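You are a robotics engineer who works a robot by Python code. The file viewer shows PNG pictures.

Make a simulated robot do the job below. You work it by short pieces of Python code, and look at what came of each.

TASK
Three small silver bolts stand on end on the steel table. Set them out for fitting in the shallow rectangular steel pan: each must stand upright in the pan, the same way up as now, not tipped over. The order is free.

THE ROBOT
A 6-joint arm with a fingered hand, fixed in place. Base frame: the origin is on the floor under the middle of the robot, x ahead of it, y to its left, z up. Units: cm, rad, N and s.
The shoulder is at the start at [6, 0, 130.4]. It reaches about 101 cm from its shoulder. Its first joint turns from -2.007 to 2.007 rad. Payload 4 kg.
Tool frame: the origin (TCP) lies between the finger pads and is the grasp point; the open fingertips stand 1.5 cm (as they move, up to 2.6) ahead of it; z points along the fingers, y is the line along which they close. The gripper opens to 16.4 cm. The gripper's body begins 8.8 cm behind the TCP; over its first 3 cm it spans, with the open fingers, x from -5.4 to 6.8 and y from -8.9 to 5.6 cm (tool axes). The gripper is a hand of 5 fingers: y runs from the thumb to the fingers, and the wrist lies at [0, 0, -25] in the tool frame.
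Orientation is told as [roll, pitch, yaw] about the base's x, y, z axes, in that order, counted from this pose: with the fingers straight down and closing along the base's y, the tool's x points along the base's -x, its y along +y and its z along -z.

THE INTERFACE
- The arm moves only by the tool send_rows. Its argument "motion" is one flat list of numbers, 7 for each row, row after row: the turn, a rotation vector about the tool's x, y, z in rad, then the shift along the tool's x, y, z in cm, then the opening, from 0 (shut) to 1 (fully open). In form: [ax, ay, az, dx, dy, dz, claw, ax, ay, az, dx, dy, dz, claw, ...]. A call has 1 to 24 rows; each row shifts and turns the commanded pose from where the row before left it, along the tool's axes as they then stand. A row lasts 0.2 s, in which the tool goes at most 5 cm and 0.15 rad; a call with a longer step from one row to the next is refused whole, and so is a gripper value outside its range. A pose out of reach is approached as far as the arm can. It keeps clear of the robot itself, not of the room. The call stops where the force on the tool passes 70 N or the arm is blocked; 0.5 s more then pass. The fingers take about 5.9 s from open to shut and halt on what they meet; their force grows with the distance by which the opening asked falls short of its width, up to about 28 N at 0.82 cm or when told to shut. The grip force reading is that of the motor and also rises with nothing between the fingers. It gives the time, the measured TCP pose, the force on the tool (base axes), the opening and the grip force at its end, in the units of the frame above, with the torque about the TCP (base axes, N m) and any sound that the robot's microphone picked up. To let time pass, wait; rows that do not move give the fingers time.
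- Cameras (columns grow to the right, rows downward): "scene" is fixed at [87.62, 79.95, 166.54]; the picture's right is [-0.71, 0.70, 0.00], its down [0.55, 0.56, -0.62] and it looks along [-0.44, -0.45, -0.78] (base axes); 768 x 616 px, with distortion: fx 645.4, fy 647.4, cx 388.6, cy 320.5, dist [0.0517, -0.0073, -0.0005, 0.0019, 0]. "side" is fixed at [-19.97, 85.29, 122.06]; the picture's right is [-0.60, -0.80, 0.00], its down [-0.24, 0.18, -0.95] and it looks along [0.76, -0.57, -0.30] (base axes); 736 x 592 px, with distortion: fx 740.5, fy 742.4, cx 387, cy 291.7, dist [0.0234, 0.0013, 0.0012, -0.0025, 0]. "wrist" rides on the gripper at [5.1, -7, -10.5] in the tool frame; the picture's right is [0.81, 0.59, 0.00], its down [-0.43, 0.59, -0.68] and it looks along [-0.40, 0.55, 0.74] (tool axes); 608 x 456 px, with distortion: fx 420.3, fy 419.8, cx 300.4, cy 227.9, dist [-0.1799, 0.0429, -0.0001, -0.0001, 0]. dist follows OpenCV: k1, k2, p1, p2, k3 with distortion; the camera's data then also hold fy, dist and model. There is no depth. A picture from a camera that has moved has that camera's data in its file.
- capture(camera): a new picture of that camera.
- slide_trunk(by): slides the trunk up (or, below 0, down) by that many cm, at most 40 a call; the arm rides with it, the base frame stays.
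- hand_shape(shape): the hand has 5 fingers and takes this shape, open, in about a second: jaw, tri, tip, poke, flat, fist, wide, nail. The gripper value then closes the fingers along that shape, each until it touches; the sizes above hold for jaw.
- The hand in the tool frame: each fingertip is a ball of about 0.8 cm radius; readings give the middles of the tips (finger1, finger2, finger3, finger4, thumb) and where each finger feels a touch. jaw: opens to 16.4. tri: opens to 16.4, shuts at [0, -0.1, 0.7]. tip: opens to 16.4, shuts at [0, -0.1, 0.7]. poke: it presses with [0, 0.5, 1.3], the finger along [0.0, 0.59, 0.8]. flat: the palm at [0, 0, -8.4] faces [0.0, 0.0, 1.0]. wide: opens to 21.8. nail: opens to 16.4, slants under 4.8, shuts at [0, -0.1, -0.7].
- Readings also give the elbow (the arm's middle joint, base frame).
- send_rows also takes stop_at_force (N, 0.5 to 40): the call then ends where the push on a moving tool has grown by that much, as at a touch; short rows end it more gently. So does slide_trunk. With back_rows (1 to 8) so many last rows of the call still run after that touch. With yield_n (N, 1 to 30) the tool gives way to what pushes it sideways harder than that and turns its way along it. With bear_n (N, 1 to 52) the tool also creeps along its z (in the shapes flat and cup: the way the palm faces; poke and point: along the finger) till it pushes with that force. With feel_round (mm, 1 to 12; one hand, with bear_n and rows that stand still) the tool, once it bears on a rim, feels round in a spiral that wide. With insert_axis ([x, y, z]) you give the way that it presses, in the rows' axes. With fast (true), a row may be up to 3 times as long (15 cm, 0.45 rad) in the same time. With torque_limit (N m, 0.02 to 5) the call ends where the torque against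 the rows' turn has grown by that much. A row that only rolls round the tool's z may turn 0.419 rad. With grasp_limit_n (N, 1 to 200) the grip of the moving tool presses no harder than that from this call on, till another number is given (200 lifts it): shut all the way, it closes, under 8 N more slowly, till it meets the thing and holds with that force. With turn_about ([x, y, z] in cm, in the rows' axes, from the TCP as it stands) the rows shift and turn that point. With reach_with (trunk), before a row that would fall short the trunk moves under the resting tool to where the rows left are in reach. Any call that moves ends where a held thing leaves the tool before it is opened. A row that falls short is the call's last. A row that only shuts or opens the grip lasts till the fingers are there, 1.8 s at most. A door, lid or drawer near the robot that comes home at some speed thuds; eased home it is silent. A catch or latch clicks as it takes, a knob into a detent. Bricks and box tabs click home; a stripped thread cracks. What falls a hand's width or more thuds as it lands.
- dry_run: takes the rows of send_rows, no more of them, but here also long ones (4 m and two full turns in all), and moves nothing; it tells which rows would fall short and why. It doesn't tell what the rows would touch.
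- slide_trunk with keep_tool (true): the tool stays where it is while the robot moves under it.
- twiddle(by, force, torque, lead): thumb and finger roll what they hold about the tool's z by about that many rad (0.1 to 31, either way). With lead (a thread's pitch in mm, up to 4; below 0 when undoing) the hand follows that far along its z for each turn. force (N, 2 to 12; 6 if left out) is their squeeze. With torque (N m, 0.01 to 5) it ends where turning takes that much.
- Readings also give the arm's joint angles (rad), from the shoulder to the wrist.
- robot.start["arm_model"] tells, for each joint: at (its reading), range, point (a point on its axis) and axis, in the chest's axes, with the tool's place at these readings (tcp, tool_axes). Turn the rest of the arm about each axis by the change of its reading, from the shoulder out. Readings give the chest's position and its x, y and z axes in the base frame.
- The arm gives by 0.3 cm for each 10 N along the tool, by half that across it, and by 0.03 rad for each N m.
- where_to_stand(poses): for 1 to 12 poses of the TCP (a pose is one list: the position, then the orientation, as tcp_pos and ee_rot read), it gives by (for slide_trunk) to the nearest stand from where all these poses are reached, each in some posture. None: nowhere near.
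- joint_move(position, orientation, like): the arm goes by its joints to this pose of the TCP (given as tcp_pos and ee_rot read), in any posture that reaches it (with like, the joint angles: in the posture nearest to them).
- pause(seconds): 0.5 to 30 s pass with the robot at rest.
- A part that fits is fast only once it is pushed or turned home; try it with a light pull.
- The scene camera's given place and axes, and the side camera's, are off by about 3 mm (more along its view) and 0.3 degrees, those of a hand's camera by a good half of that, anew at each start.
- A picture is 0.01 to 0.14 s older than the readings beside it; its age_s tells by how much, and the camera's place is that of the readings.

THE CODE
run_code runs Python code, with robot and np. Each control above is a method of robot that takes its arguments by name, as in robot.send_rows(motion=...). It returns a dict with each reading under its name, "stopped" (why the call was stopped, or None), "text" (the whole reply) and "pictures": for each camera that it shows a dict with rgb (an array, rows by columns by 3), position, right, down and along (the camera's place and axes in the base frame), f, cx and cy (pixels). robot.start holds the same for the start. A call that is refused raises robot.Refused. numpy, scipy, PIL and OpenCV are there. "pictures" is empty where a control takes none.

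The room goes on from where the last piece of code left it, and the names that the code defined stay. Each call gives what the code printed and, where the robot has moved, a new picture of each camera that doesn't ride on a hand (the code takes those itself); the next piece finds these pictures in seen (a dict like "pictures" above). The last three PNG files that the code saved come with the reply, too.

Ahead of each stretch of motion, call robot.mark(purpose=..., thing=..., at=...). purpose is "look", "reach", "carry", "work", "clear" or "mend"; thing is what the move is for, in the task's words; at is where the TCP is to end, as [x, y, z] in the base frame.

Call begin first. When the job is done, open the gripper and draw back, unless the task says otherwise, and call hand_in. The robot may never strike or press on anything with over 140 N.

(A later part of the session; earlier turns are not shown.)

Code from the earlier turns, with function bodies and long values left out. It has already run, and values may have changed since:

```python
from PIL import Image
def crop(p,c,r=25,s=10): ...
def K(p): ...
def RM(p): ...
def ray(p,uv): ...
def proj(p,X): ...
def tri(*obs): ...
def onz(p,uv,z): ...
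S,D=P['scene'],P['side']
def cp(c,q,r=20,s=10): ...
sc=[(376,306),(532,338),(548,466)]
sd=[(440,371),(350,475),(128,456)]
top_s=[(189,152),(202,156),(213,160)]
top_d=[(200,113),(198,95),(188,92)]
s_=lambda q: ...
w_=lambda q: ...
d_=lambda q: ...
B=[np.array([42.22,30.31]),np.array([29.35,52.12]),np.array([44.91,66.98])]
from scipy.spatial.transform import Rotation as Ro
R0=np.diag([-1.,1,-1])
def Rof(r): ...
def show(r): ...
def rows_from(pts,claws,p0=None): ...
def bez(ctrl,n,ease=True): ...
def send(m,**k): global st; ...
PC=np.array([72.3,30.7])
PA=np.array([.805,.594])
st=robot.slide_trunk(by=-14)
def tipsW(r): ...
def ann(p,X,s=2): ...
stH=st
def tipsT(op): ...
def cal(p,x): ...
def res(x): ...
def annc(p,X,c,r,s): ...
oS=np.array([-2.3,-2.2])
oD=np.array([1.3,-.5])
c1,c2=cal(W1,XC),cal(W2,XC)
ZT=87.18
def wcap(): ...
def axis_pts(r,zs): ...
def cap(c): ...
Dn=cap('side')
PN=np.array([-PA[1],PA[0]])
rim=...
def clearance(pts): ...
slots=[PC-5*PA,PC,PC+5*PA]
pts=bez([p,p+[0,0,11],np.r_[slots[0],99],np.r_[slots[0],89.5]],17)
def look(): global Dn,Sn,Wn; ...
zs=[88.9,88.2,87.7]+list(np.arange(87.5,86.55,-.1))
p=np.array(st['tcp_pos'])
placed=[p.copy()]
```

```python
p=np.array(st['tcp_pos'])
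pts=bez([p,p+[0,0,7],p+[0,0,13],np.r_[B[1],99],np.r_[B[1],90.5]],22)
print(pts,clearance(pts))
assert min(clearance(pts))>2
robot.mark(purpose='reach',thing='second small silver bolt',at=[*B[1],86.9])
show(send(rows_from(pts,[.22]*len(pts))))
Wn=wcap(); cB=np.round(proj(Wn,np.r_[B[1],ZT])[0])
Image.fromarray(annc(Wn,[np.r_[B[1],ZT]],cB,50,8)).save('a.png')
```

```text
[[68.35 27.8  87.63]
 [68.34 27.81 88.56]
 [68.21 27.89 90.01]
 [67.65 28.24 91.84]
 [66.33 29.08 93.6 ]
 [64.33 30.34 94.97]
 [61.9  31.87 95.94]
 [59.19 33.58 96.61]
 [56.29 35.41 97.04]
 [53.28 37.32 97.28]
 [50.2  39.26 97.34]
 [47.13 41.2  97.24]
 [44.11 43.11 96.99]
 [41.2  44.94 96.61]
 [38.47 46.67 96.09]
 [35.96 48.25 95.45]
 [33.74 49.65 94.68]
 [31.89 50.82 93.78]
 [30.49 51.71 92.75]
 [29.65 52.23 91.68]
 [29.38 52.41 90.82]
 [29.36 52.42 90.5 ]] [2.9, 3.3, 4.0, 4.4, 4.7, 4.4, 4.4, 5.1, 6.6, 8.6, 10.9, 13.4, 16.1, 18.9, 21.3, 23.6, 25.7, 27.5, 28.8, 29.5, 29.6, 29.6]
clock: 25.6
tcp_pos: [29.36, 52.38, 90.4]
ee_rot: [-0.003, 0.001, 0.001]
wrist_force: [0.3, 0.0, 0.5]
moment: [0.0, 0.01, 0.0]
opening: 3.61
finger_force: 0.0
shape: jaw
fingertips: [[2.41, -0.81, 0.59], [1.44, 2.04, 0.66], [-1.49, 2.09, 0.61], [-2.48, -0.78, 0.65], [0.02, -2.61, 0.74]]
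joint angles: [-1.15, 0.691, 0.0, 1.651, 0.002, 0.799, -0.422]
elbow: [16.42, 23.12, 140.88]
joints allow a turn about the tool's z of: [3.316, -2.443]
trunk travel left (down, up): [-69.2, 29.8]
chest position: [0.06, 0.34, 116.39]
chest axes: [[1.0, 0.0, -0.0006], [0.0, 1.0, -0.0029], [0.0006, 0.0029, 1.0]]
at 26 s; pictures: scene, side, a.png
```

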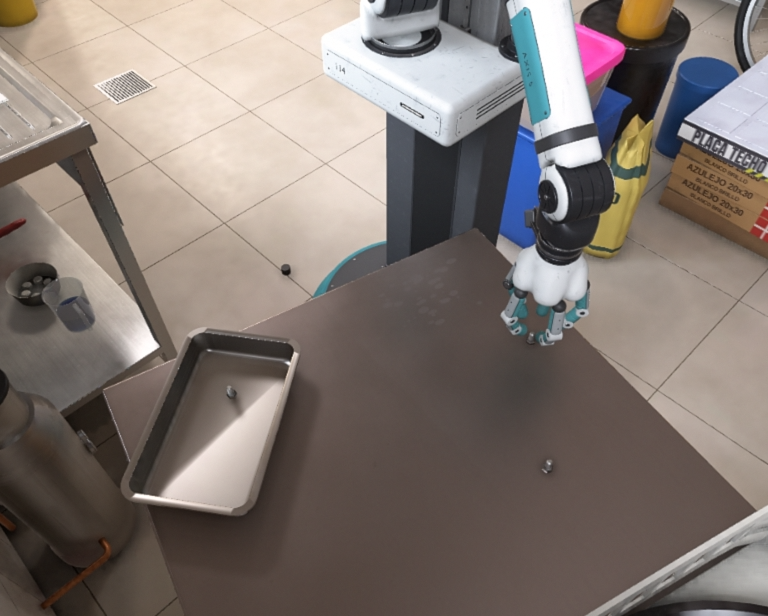

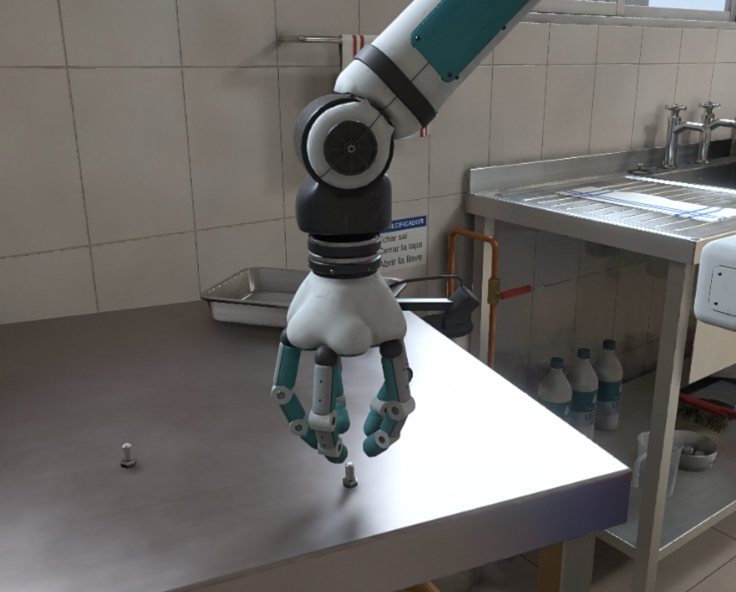

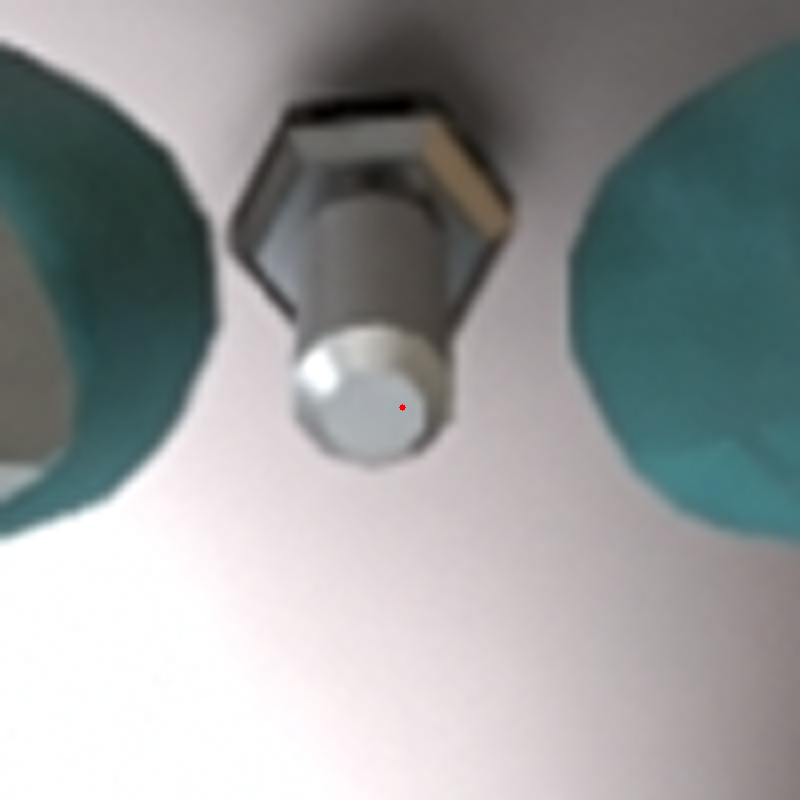

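```python
X=onz(Wn,cp(cB,(376,414),50,8),ZT);print(X);B[1]=X[:2]
ZG=86.9
p=np.array(st['tcp_pos']); g=np.r_[B[1],ZG]
pts=list(bez([p,np.r_[B[1],89],g],6))
robot.mark(purpose='reach',thing='second small silver bolt',at=list(g))
show(send(rows_from(pts+[g,g,g],[.22,.22,.21,.2,.19,.18,.15,0,0]),grasp_limit_n=6))
look()
```

```text
[29.48 52.38 87.18]
clock: 29.8
tcp_pos: [29.45, 52.39, 87.09]
ee_rot: [-0.002, 0.001, 0.001]
wrist_force: [0.0, -0.1, -0.1]
mean force: [0.07, 0.08, 0.81]
moment: [-0.01, 0.01, 0.01]
opening: 0.06
finger_force: 4.0
shape: jaw
fingertips: [[0.98, -0.28, 0.72], [0.6, 0.82, 0.71], [-0.48, 0.69, 0.79], [-0.94, -0.24, 0.85], [0.03, -1.02, 0.65]]
touch: [[0.49, -0.1, 0.92], [0.29, 0.41, 0.83], [-0.22, 0.45, 0.95], [-0.36, -0.23, 0.87], [-0.03, -0.48, 0.73]]
joint angles: [-1.148, 0.752, 0.0, 1.648, 0.002, 0.74, -0.424]
elbow: [16.86, 24.61, 139.06]
joints allow a turn about the tool's z of: [3.316, -2.443]
trunk travel left (down, up): [-69.2, 29.8]
chest position: [0.06, 0.34, 116.39]
chest axes: [[1.0, 0.0, -0.0006], [0.0, 1.0, -0.0029], [0.0006, 0.0029, 1.0]]
at 30 s; pictures: scene, side, a.png
```

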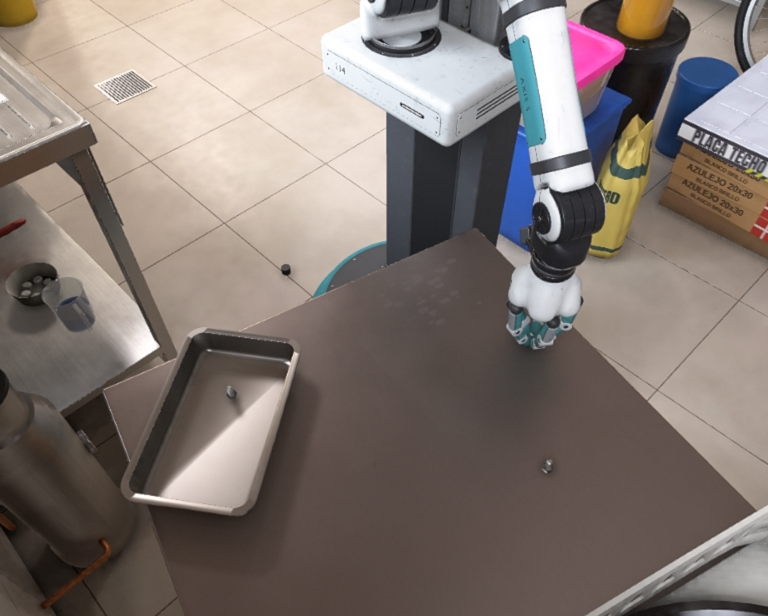

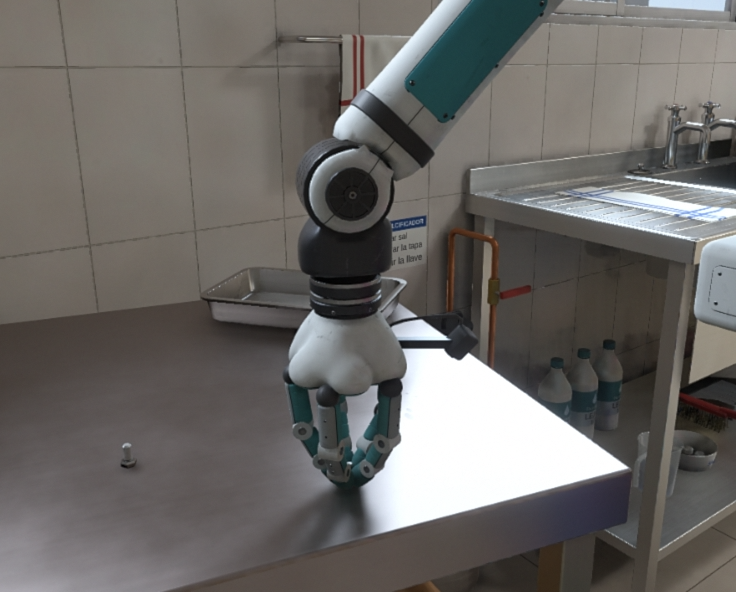

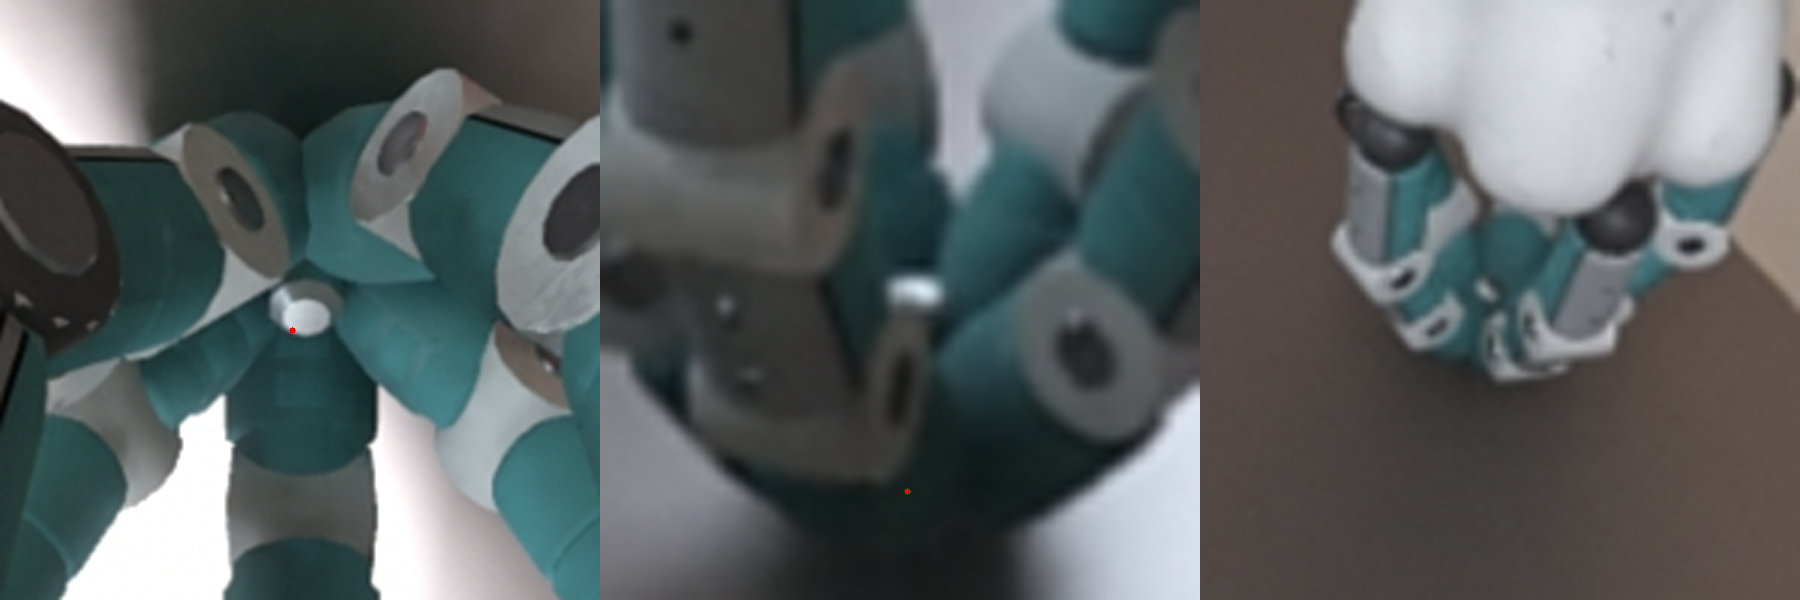

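```python
from scipy.spatial.transform import Slerp
def rows_pose(pts,Rs,claws):
    p=np.array(st['tcp_pos'],float); R=Rof(st); out=[]
    for q,Q,c in zip(pts,Rs,claws):
        out+=[*map(float,Ro.from_matrix(R.T@Q).as_rotvec()),*map(float,R.T@(q-p)),float(c)]; p=np.array(q,float);R=Q
    return out
def slerp(Q,n,a=0.,b=1.):
    u=np.clip((np.arange(1,n+1)/n-a)/(b-a),0,1);u=u*u*(3-2*u)
    return Slerp([0,1],Ro.from_matrix([Rof(st),Q]))(u).as_matrix()
def orient(yaw,lean=0,xy=None):
    R=Ro.from_euler('z',yaw).as_matrix()@R0
    if lean:
        d=np.r_[np.array(xy)-[6,0],0];d/=np.linalg.norm(d)
        R=Ro.from_rotvec(np.cross([0,0,-1],d)*lean).as_matrix()@R
    return R
slots=[placed[0][:2]+k*4.7*PA for k in range(3)];print(slots)
zg2=st['tcp_pos'][2]
p=np.array(st['tcp_pos']);n=23
pts=bez([p,p+[0,0,11],np.r_[slots[1],100],np.r_[slots[1],95],np.r_[slots[1],89.8]],n)
print(clearance(pts));assert min(clearance(pts))>2
m=rows_pose(pts,slerp(orient(-.3),n,.1,.9),[0]*n)
t=robot.dry_run(motion=m)['text'];print(t)
assert 'would fall short' not in t
robot.mark(purpose='carry',thing='second small silver bolt',at=[*slots[1],87.5])
show(send(m));look()
```

```text
[array([68.34, 27.8 ]), array([72.12, 30.59]), array([75.91, 33.38])]
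[29.1, 29.0, 28.5, 27.5, 25.9, 24.0, 21.9, 19.6, 17.4, 15.0, 12.4, 10.2, 8.2, 6.5, 5.2, 4.8, 4.7, 5.1, 5.4, 5.0, 4.6, 4.2, 4.0]
every row is in reach
fingertips at the last pose, as now bent (base frame): [[71.1, 30.5, 89.0], [71.8, 31.5, 89.0], [72.8, 31.0, 88.9], [72.9, 30.0, 88.9], [71.8, 29.6, 89.0]]
clock: 34.9
tcp_pos: [72.03, 30.39, 89.85]
ee_rot: [0.0, -0.001, -0.296]
wrist_force: [-0.2, 0.3, 0.0]
moment: [-0.02, 0.0, -0.04]
opening: 0.07
finger_force: 4.3
shape: jaw
fingertips: [[0.98, -0.28, 0.72], [0.6, 0.82, 0.71], [-0.54, 0.74, 0.8], [-0.97, -0.18, 0.78], [0.03, -1.02, 0.65]]
touch: [[0.56, -0.1, 0.88], [0.3, 0.39, 0.68], [-0.22, 0.51, 0.91], [-0.36, -0.26, 0.78], -]
joint angles: [-0.429, 1.145, 0.0, 0.833, 0.002, 1.162, -0.846]
elbow: [36.4, 13.97, 127.17]
joints allow a turn about the tool's z of: [3.84, -2.094]
trunk travel left (down, up): [-69.2, 29.8]
chest position: [0.33, 0.26, 116.21]
chest axes: [[1.0, 0.0, -0.0022], [0.0, 1.0, -0.002], [0.0022, 0.002, 1.0]]
at 35 s; pictures: scene, side, a.png
```

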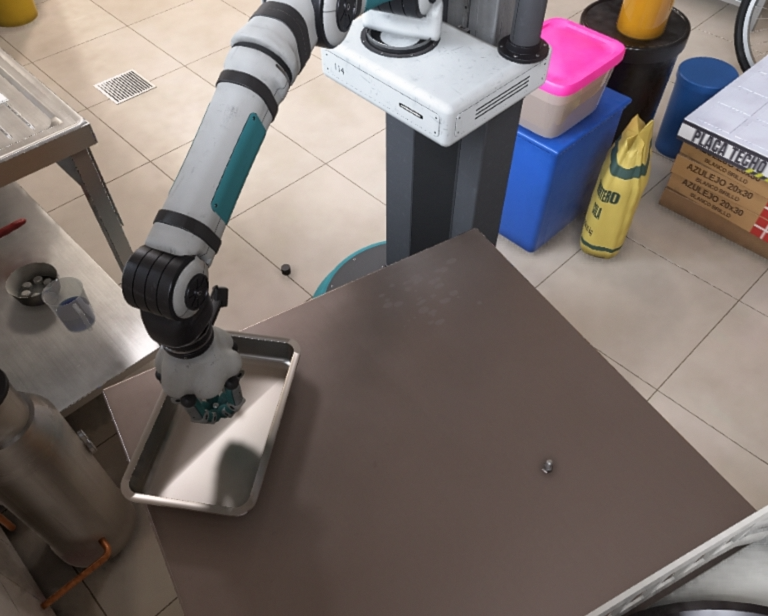

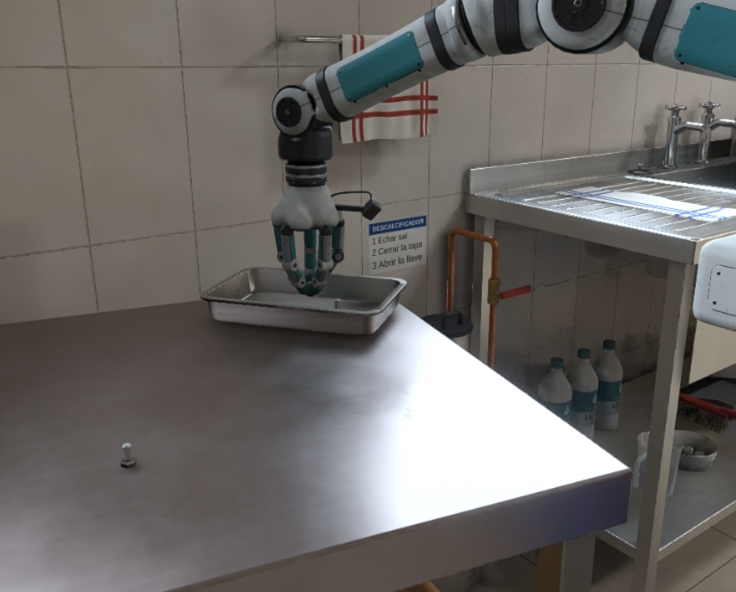

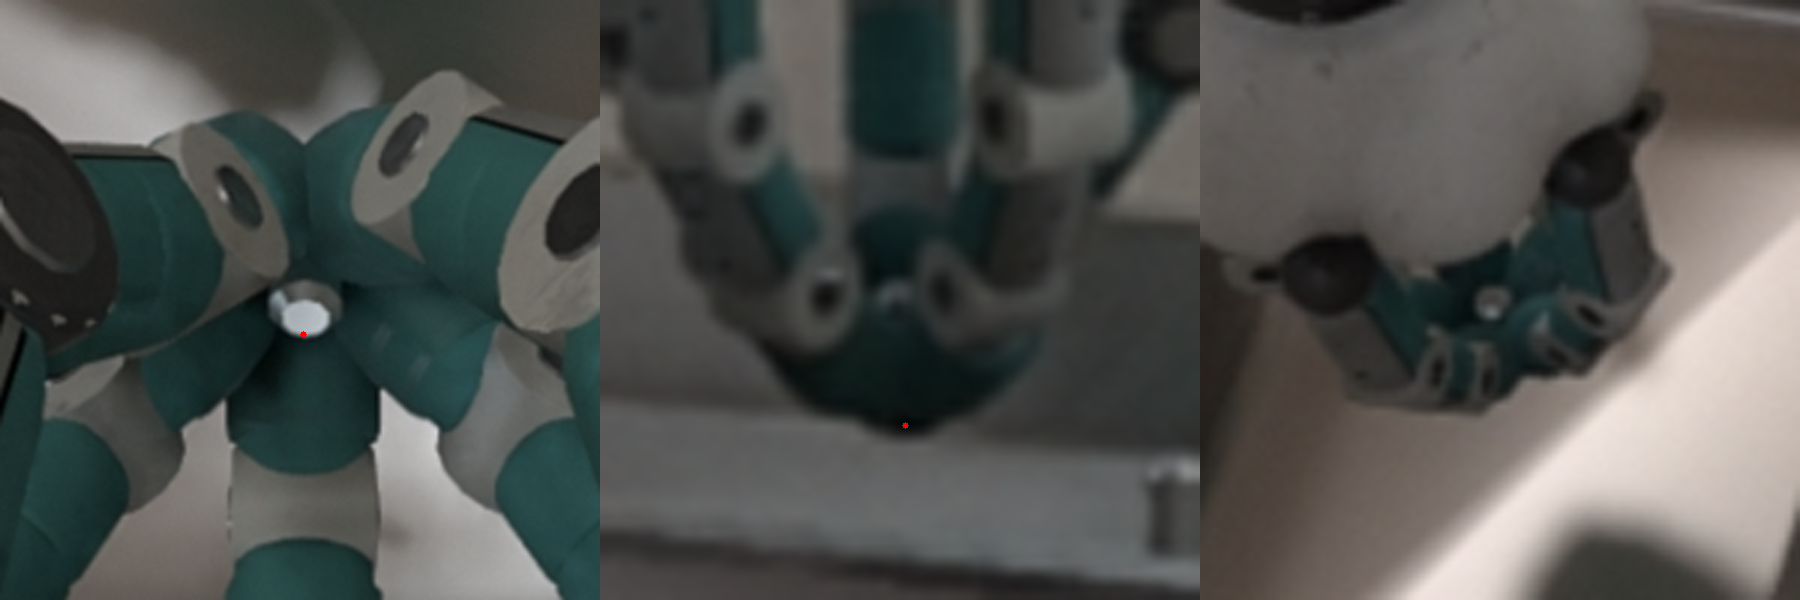

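```python
R=Rof(st)
zs=[89.1,88.4,87.95]+list(np.arange(87.75,86.85,-.1))
show(send(rows_pose([np.r_[slots[1],z] for z in zs],[R]*len(zs),[0]*len(zs)),stop_at_force=2))
if st['stopped'] and 87.2<st['tcp_pos'][2]<87.8:
    p=np.array(st['tcp_pos']); placed.append(p.copy())
    robot.mark(purpose='clear',thing='second small silver bolt',at=list(p))
    show(send(sum([[0]*6+[c] for c in (.1,.16,.2)],[])))
look()
Image.fromarray(Wn['rgb']).save('b.png')
```

```text
clock: 36.8
tcp_pos: [72.2, 30.61, 87.46]
ee_rot: [0.0, -0.001, -0.296]
wrist_force: [0.0, 0.1, 2.4]
moment: [0.0, -0.02, 0.03]
opening: 0.05
finger_force: 4.5
shape: jaw
fingertips: [[0.98, -0.28, 0.72], [0.6, 0.82, 0.71], [-0.54, 0.74, 0.8], [-0.88, -0.11, 0.67], [0.03, -1.02, 0.65]]
touch: [[0.53, -0.06, 0.91], [0.34, 0.43, 0.79], [-0.16, 0.45, 0.98], [-0.29, -0.06, 0.61], [0.13, -0.43, 0.78]]
joint angles: [-0.433, 1.194, 0.0, 0.798, 0.002, 1.145, -0.843]
elbow: [37.44, 14.39, 125.7]
joints allow a turn about the tool's z of: [3.84, -2.094]
trunk travel left (down, up): [-69.2, 29.8]
chest position: [0.3, 0.25, 116.21]
chest axes: [[1.0, 0.0, -0.002], [0.0, 1.0, -0.002], [0.002, 0.002, 1.0]]
stopped in row 6: the force on the tool changed by as much as was asked; the commanded pose now lies on the row's line, as far along as the tool got
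clock: 38.9
tcp_pos: [72.25, 30.65, 87.48]
ee_rot: [0.0, -0.001, -0.296]
wrist_force: [-0.4, -0.1, 0.2]
mean force: [-0.13, -0.21, 0.93]
moment: [-0.03, 0.01, 0.03]
opening: 3.15
finger_force: 0.0
shape: jaw
fingertips: [[2.31, -0.8, 0.6], [1.41, 1.91, 0.72], [-1.39, 1.88, 0.67], [-2.16, -0.72, 0.61], [0.04, -2.34, 0.74]]
joint angles: [-0.433, 1.196, 0.0, 0.794, 0.002, 1.148, -0.843]
elbow: [36.88, 14.23, 125.71]
joints allow a turn about the tool's z of: [3.84, -2.094]
trunk travel left (down, up): [-69.2, 29.8]
chest position: [0.33, 0.26, 116.21]
chest axes: [[1.0, 0.0, -0.0023], [0.0, 1.0, -0.0021], [0.0023, 0.0021, 1.0]]
at 39 s; pictures: scene, side, a.png, b.png
```

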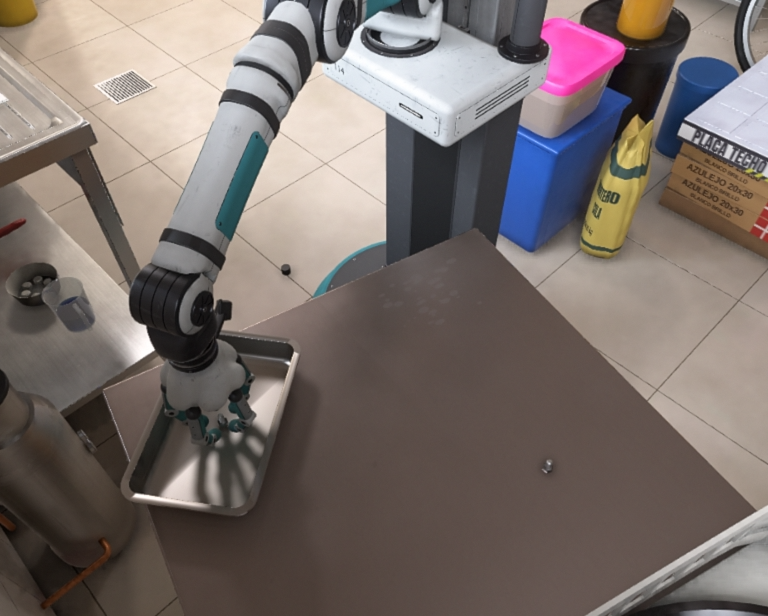

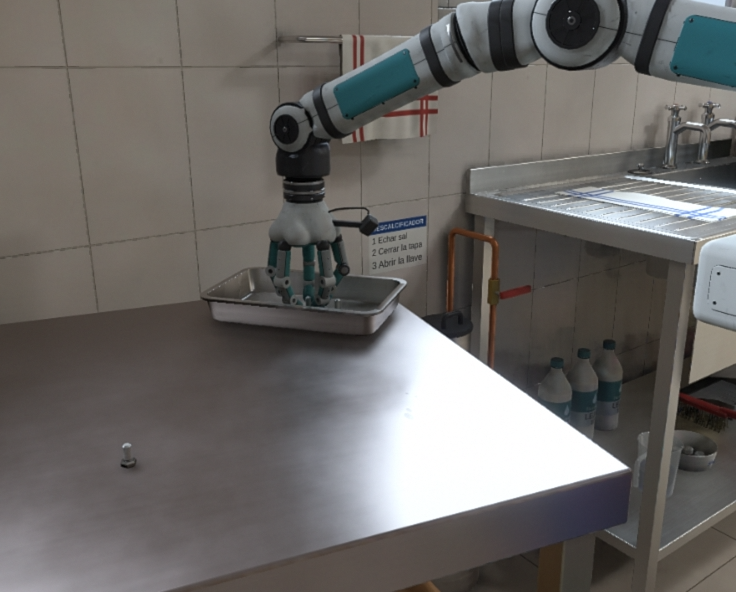

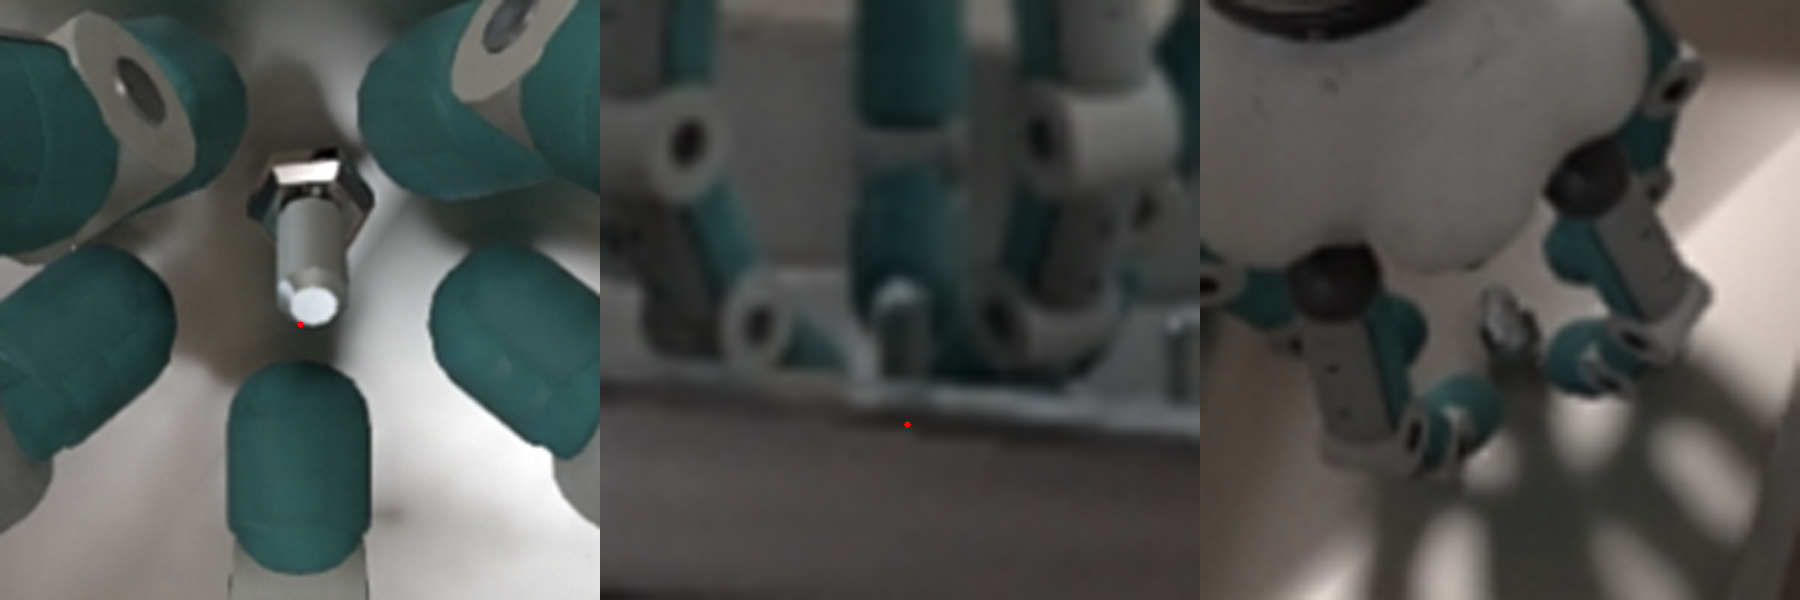

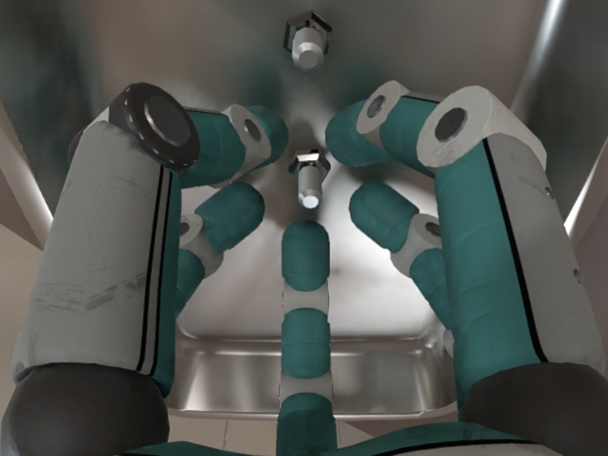

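```python
slots[2]=placed[1][:2]+4.7*PA
p=np.array(st['tcp_pos'])
for L in (0,.06,.08,.1,.12,.14):
    pts=[p+[0,0,8],np.r_[B[2],96],np.r_[B[2],86.9],np.r_[B[2],96],np.r_[slots[2],96],np.r_[slots[2],87.2]]
    Rs=[Rof(st)]+[orient(.3,L,B[2])]*3+[orient(-.3,L,slots[2])]*2
    print(L,robot.dry_run(motion=rows_pose(pts,Rs,[.2]*6))['text'].split('\n')[0])
```

```text
0 would fall short: row 2, 3, 4, 5, 6 (row 2: joint 5 at its end (1 is at the shoulder); short by 5.6 cm and 0.07 rad; no clear posture reaches the last pose from here; it does with the tool turned by [0.506, -0.157, 0.0] rad about the base axes; with reach_with the robot looks for a place from which the rows are in reach)
0.06 would fall short: row 4 (row 4: joint 5 at its end (1 is at the shoulder); short by 2.5 cm and 0.0 rad; another posture of the arm reaches the last pose; with reach_with the robot looks for a place from which the rows are in reach)
0.08 every row is in reach
0.1 every row is in reach
0.12 every row is in reach
0.14 every row is in reach
at 39 s; pictures: scene, side
```

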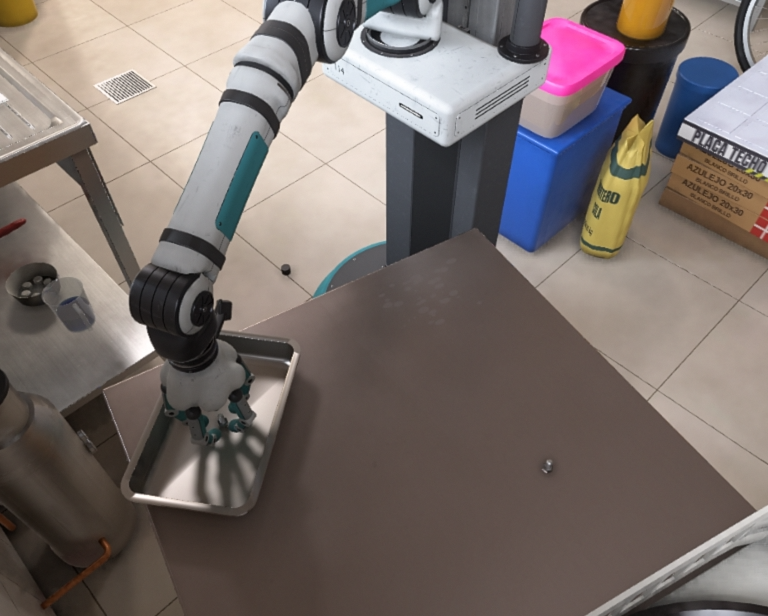

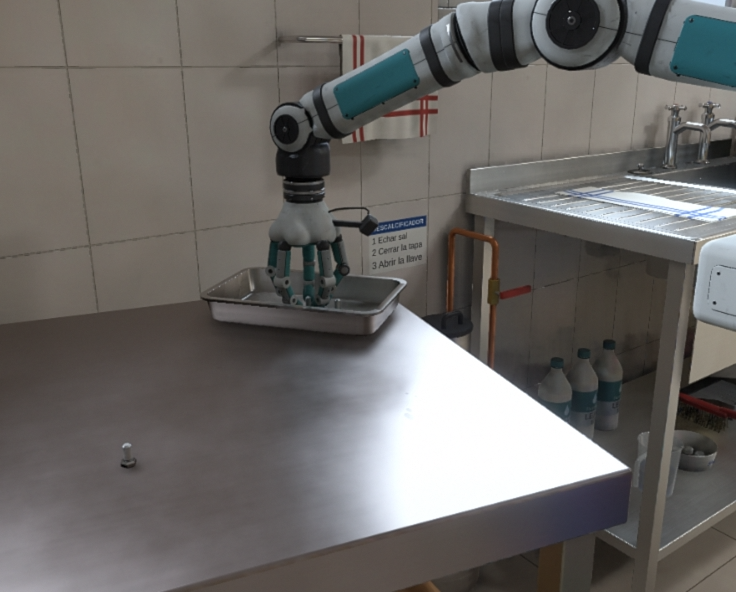

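```python
L=.11;R3=orient(.3,L,B[2])
p=np.array(st['tcp_pos']);n=22
h=np.r_[B[2]-.72*R3[:2,2],90.5]
pts=bez([p,p+[0,0,7],p+[0,0,13],np.r_[h[:2],98],h],n)
print(clearance(pts));assert min(clearance(pts))>2
m=rows_pose(pts,slerp(R3,n,.15,.9),[.2]*4+[.22]*(n-4))
t=robot.dry_run(motion=m)['text'];print(t)
assert 'would fall short' not in t
robot.mark(purpose='reach',thing='third small silver bolt',at=[*h[:2],87.0])
show(send(m))
Wn=wcap(); cB=np.round(proj(Wn,np.r_[B[2],ZT])[0])
Image.fromarray(annc(Wn,[np.r_[B[2],ZT]],cB,50,8)).save('a.png')
def camT(p,r): return Rof(r).T@(p['position']-np.array(r['tcp_pos']))
print(camT(Wn,st),camT(c2,stH))
```

```text
[3.1, 3.6, 4.1, 4.4, 4.7, 4.3, 4.4, 5.1, 6.8, 9.1, 11.5, 14.3, 17.2, 19.9, 22.4, 24.8, 27.0, 28.8, 30.2, 31.0, 31.2, 31.2]
every row is in reach
fingertips at the last pose, as now bent (base frame): [[43.1, 66.0, 89.9], [43.2, 68.8, 90.1], [45.9, 69.6, 90.3], [47.4, 67.4, 90.2], [45.8, 65.1, 89.9]]
clock: 44.3
tcp_pos: [45.05, 67.32, 90.69]
ee_rot: [0.082, -0.081, 0.292]
wrist_force: [0.4, -0.3, -1.0]
moment: [0.01, 0.01, 0.01]
opening: 3.52
finger_force: 0.0
shape: jaw
fingertips: [[2.51, -0.89, 0.56], [1.48, 2.06, 0.76], [-1.48, 2.14, 0.61], [-2.48, -0.84, 0.75], [-0.05, -2.5, 0.76]]
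joint angles: [-1.042, 1.255, 0.0, 0.604, 0.007, 1.164, -0.826]
elbow: [23.02, 29.71, 123.52]
joints allow a turn about the tool's z of: [3.84, -2.094]
trunk travel left (down, up): [-69.2, 29.8]
chest position: [0.15, 0.31, 116.36]
chest axes: [[1.0, 0.0, -0.0011], [0.0, 1.0, -0.0033], [0.0011, 0.0033, 1.0]]
[  4.47  -6.77 -10.15] [  4.67  -6.78 -10.14]
at 44 s; pictures: scene, side, a.png
```

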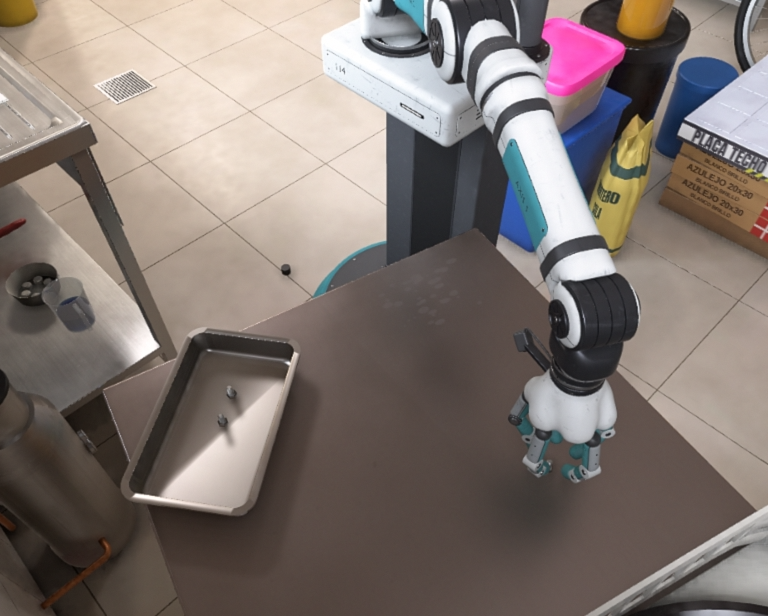

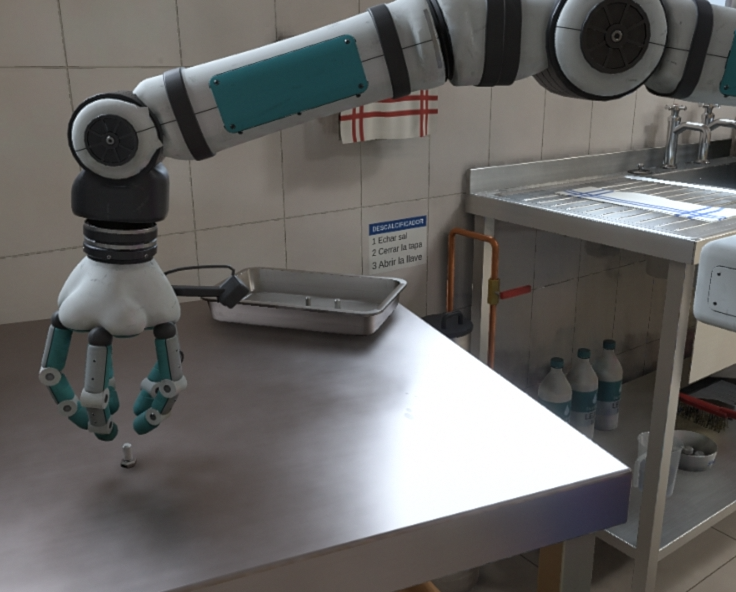

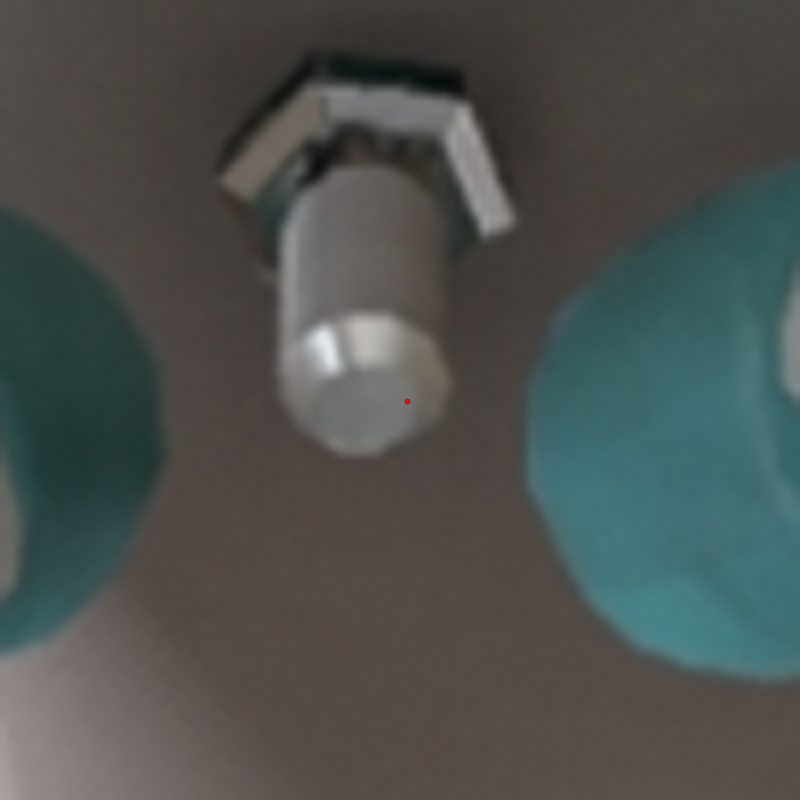

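```python
Wf=dict(Wn);Wf['position']=np.array(st['tcp_pos'])+Rof(st)@camT(c2,stH)
X=onz(Wf,cp(cB,(362,409),50,8),ZT);print(X,onz(Wn,cp(cB,(362,409),50,8),ZT),B[2])
assert np.linalg.norm(X[:2]-B[2])<.4
R=Rof(st);p=np.array(st['tcp_pos']); g=np.r_[X[:2]-.72*R[:2,2],87.0]
pts=list(bez([p,np.r_[g[:2],89],g],6))
robot.mark(purpose='reach',thing='third small silver bolt',at=list(g))
show(send(rows_pose(pts+[g,g,g],[R]*9,[.22,.22,.21,.2,.19,.18,.15,0,0]),grasp_limit_n=6))
look()
```

```text
[44.92 67.08 87.18] [45.12 67.17 87.18] [44.91 67.19]
clock: 48.2
tcp_pos: [44.85, 66.98, 87.23]
ee_rot: [0.082, -0.079, 0.292]
wrist_force: [0.5, 0.5, 2.6]
mean force: [-0.22, 0.01, 1.11]
moment: [0.0, 0.05, 0.02]
opening: 0.0
finger_force: 6.0
shape: jaw
fingertips: [[0.93, -0.33, 0.73], [0.39, 0.75, 1.0], [-0.43, 0.83, 0.79], [-1.0, -0.33, 0.99], [0.0, -0.92, 0.84]]
touch: [[0.21, -0.19, 0.81], [0.23, 0.44, 0.98], -, -, [-0.03, -0.43, 0.78]]
joint angles: [-1.042, 1.285, 0.0, 0.635, 0.009, 1.103, -0.826]
elbow: [23.54, 30.19, 122.41]
joints allow a turn about the tool's z of: [3.84, -2.094]
trunk travel left (down, up): [-69.2, 29.8]
chest position: [0.14, 0.3, 116.36]
chest axes: [[1.0, 0.0, -0.001], [0.0, 1.0, -0.0033], [0.001, 0.0033, 1.0]]
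at 48 s; pictures: scene, side, a.png
```

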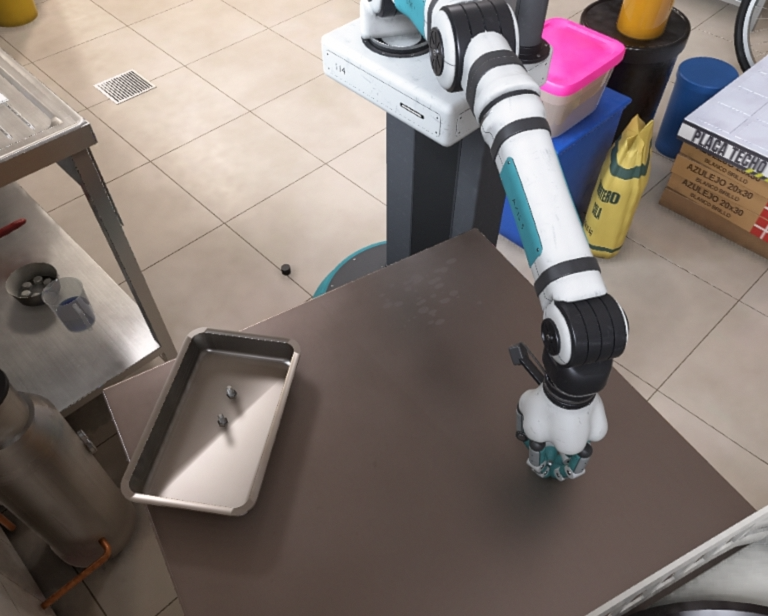

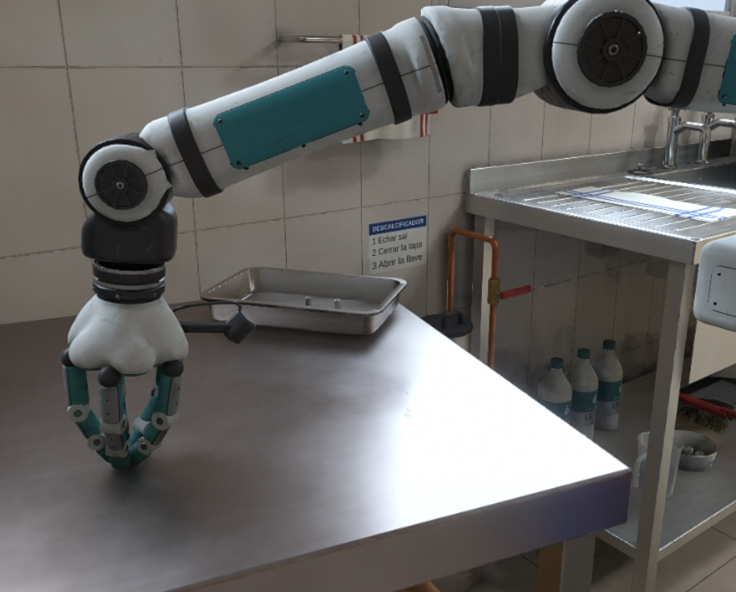

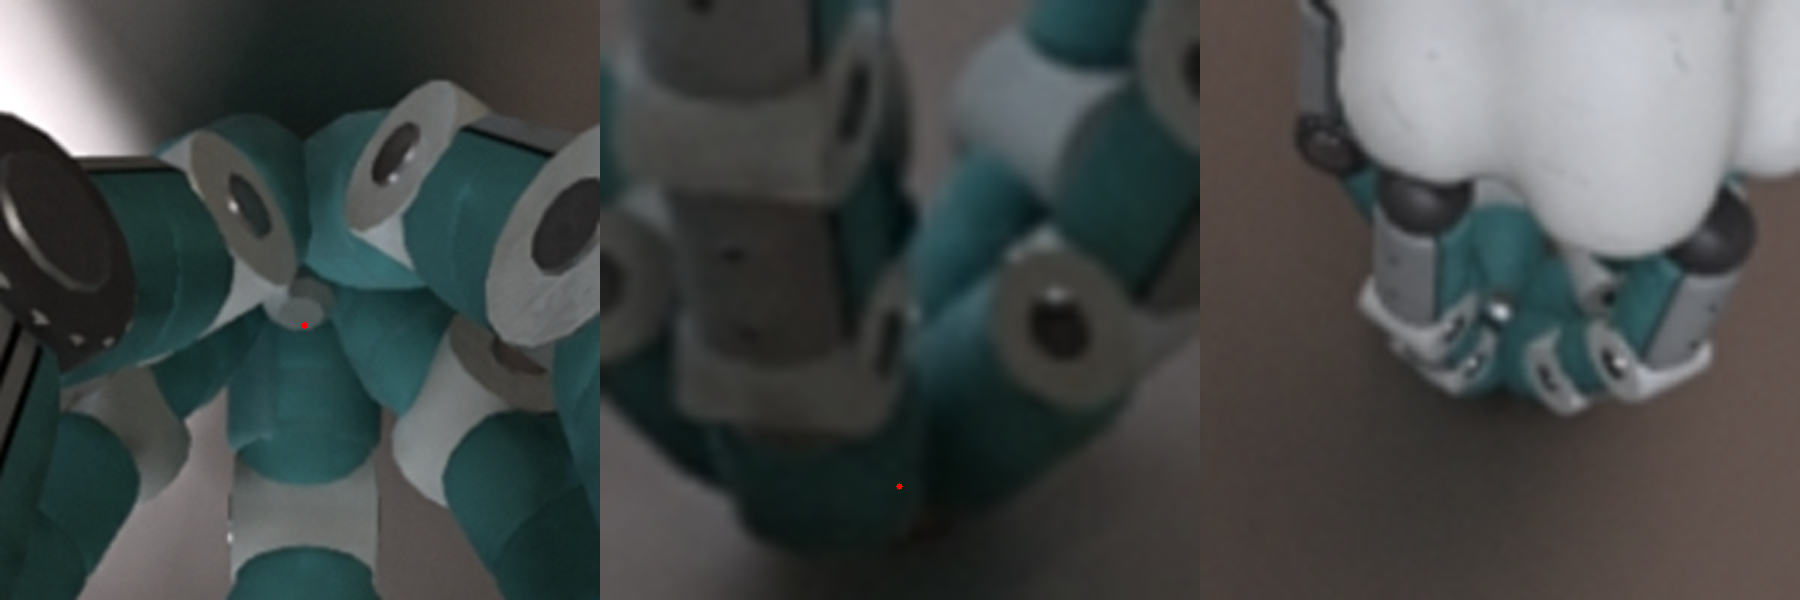

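```python
zg3=st['tcp_pos'][2]
R4=Ro.from_euler('z',-.6).as_matrix()@Rof(st)
s3=slots[2]-.72*R4[:2,2]
p=np.array(st['tcp_pos']);n=23
pts=bez([p,p+[0,0,10],np.r_[s3,100],np.r_[s3,95],np.r_[s3,90]],n)
print(clearance(pts));assert min(clearance(pts))>2
m=rows_pose(pts,slerp(R4,n,.1,.9),[0]*n)
t=robot.dry_run(motion=m)['text'];print(t)
assert 'would fall short' not in t
robot.mark(purpose='carry',thing='third small silver bolt',at=[*s3,87.6])
show(send(m));look()
Image.fromarray(Wn['rgb']).save('b.png')
```

```text
[30.7, 30.6, 30.1, 29.0, 27.4, 25.5, 23.3, 21.0, 18.6, 16.1, 13.4, 10.8, 8.7, 6.7, 5.2, 4.7, 4.6, 5.1, 5.4, 5.1, 4.7, 4.3, 4.2]
every row is in reach
fingertips at the last pose, as now bent (base frame): [[75.0, 33.4, 89.3], [75.9, 34.3, 89.1], [76.7, 34.0, 89.4], [76.9, 32.8, 89.1], [75.7, 32.6, 89.2]]
clock: 54.1
tcp_pos: [75.87, 33.43, 90.01]
ee_rot: [0.076, -0.082, -0.31]
wrist_force: [0.7, -1.0, -0.1]
moment: [0.04, 0.01, -0.02]
opening: 0.0
finger_force: 3.9
shape: jaw
fingertips: [[1.0, -0.27, 0.69], [0.5, 0.79, 1.07], [-0.49, 0.81, 0.72], [-1.0, -0.33, 0.99], [-0.04, -1.01, 0.73]]
touch: [[0.44, -0.23, 0.81], [0.13, 0.4, 1.02], -, -, [-0.17, -0.48, 0.93]]
joint angles: [-0.443, 1.257, 0.0, 0.621, 0.0, 1.148, -0.82]
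elbow: [37.54, 15.04, 123.66]
joints allow a turn about the tool's z of: [3.84, -2.094]
trunk travel left (down, up): [-69.2, 29.8]
chest position: [0.35, 0.24, 116.38]
chest axes: [[1.0, 0.0, -0.0024], [0.0, 1.0, -0.0022], [0.0024, 0.0022, 1.0]]
at 54 s; pictures: scene, side, a.png, b.png
```

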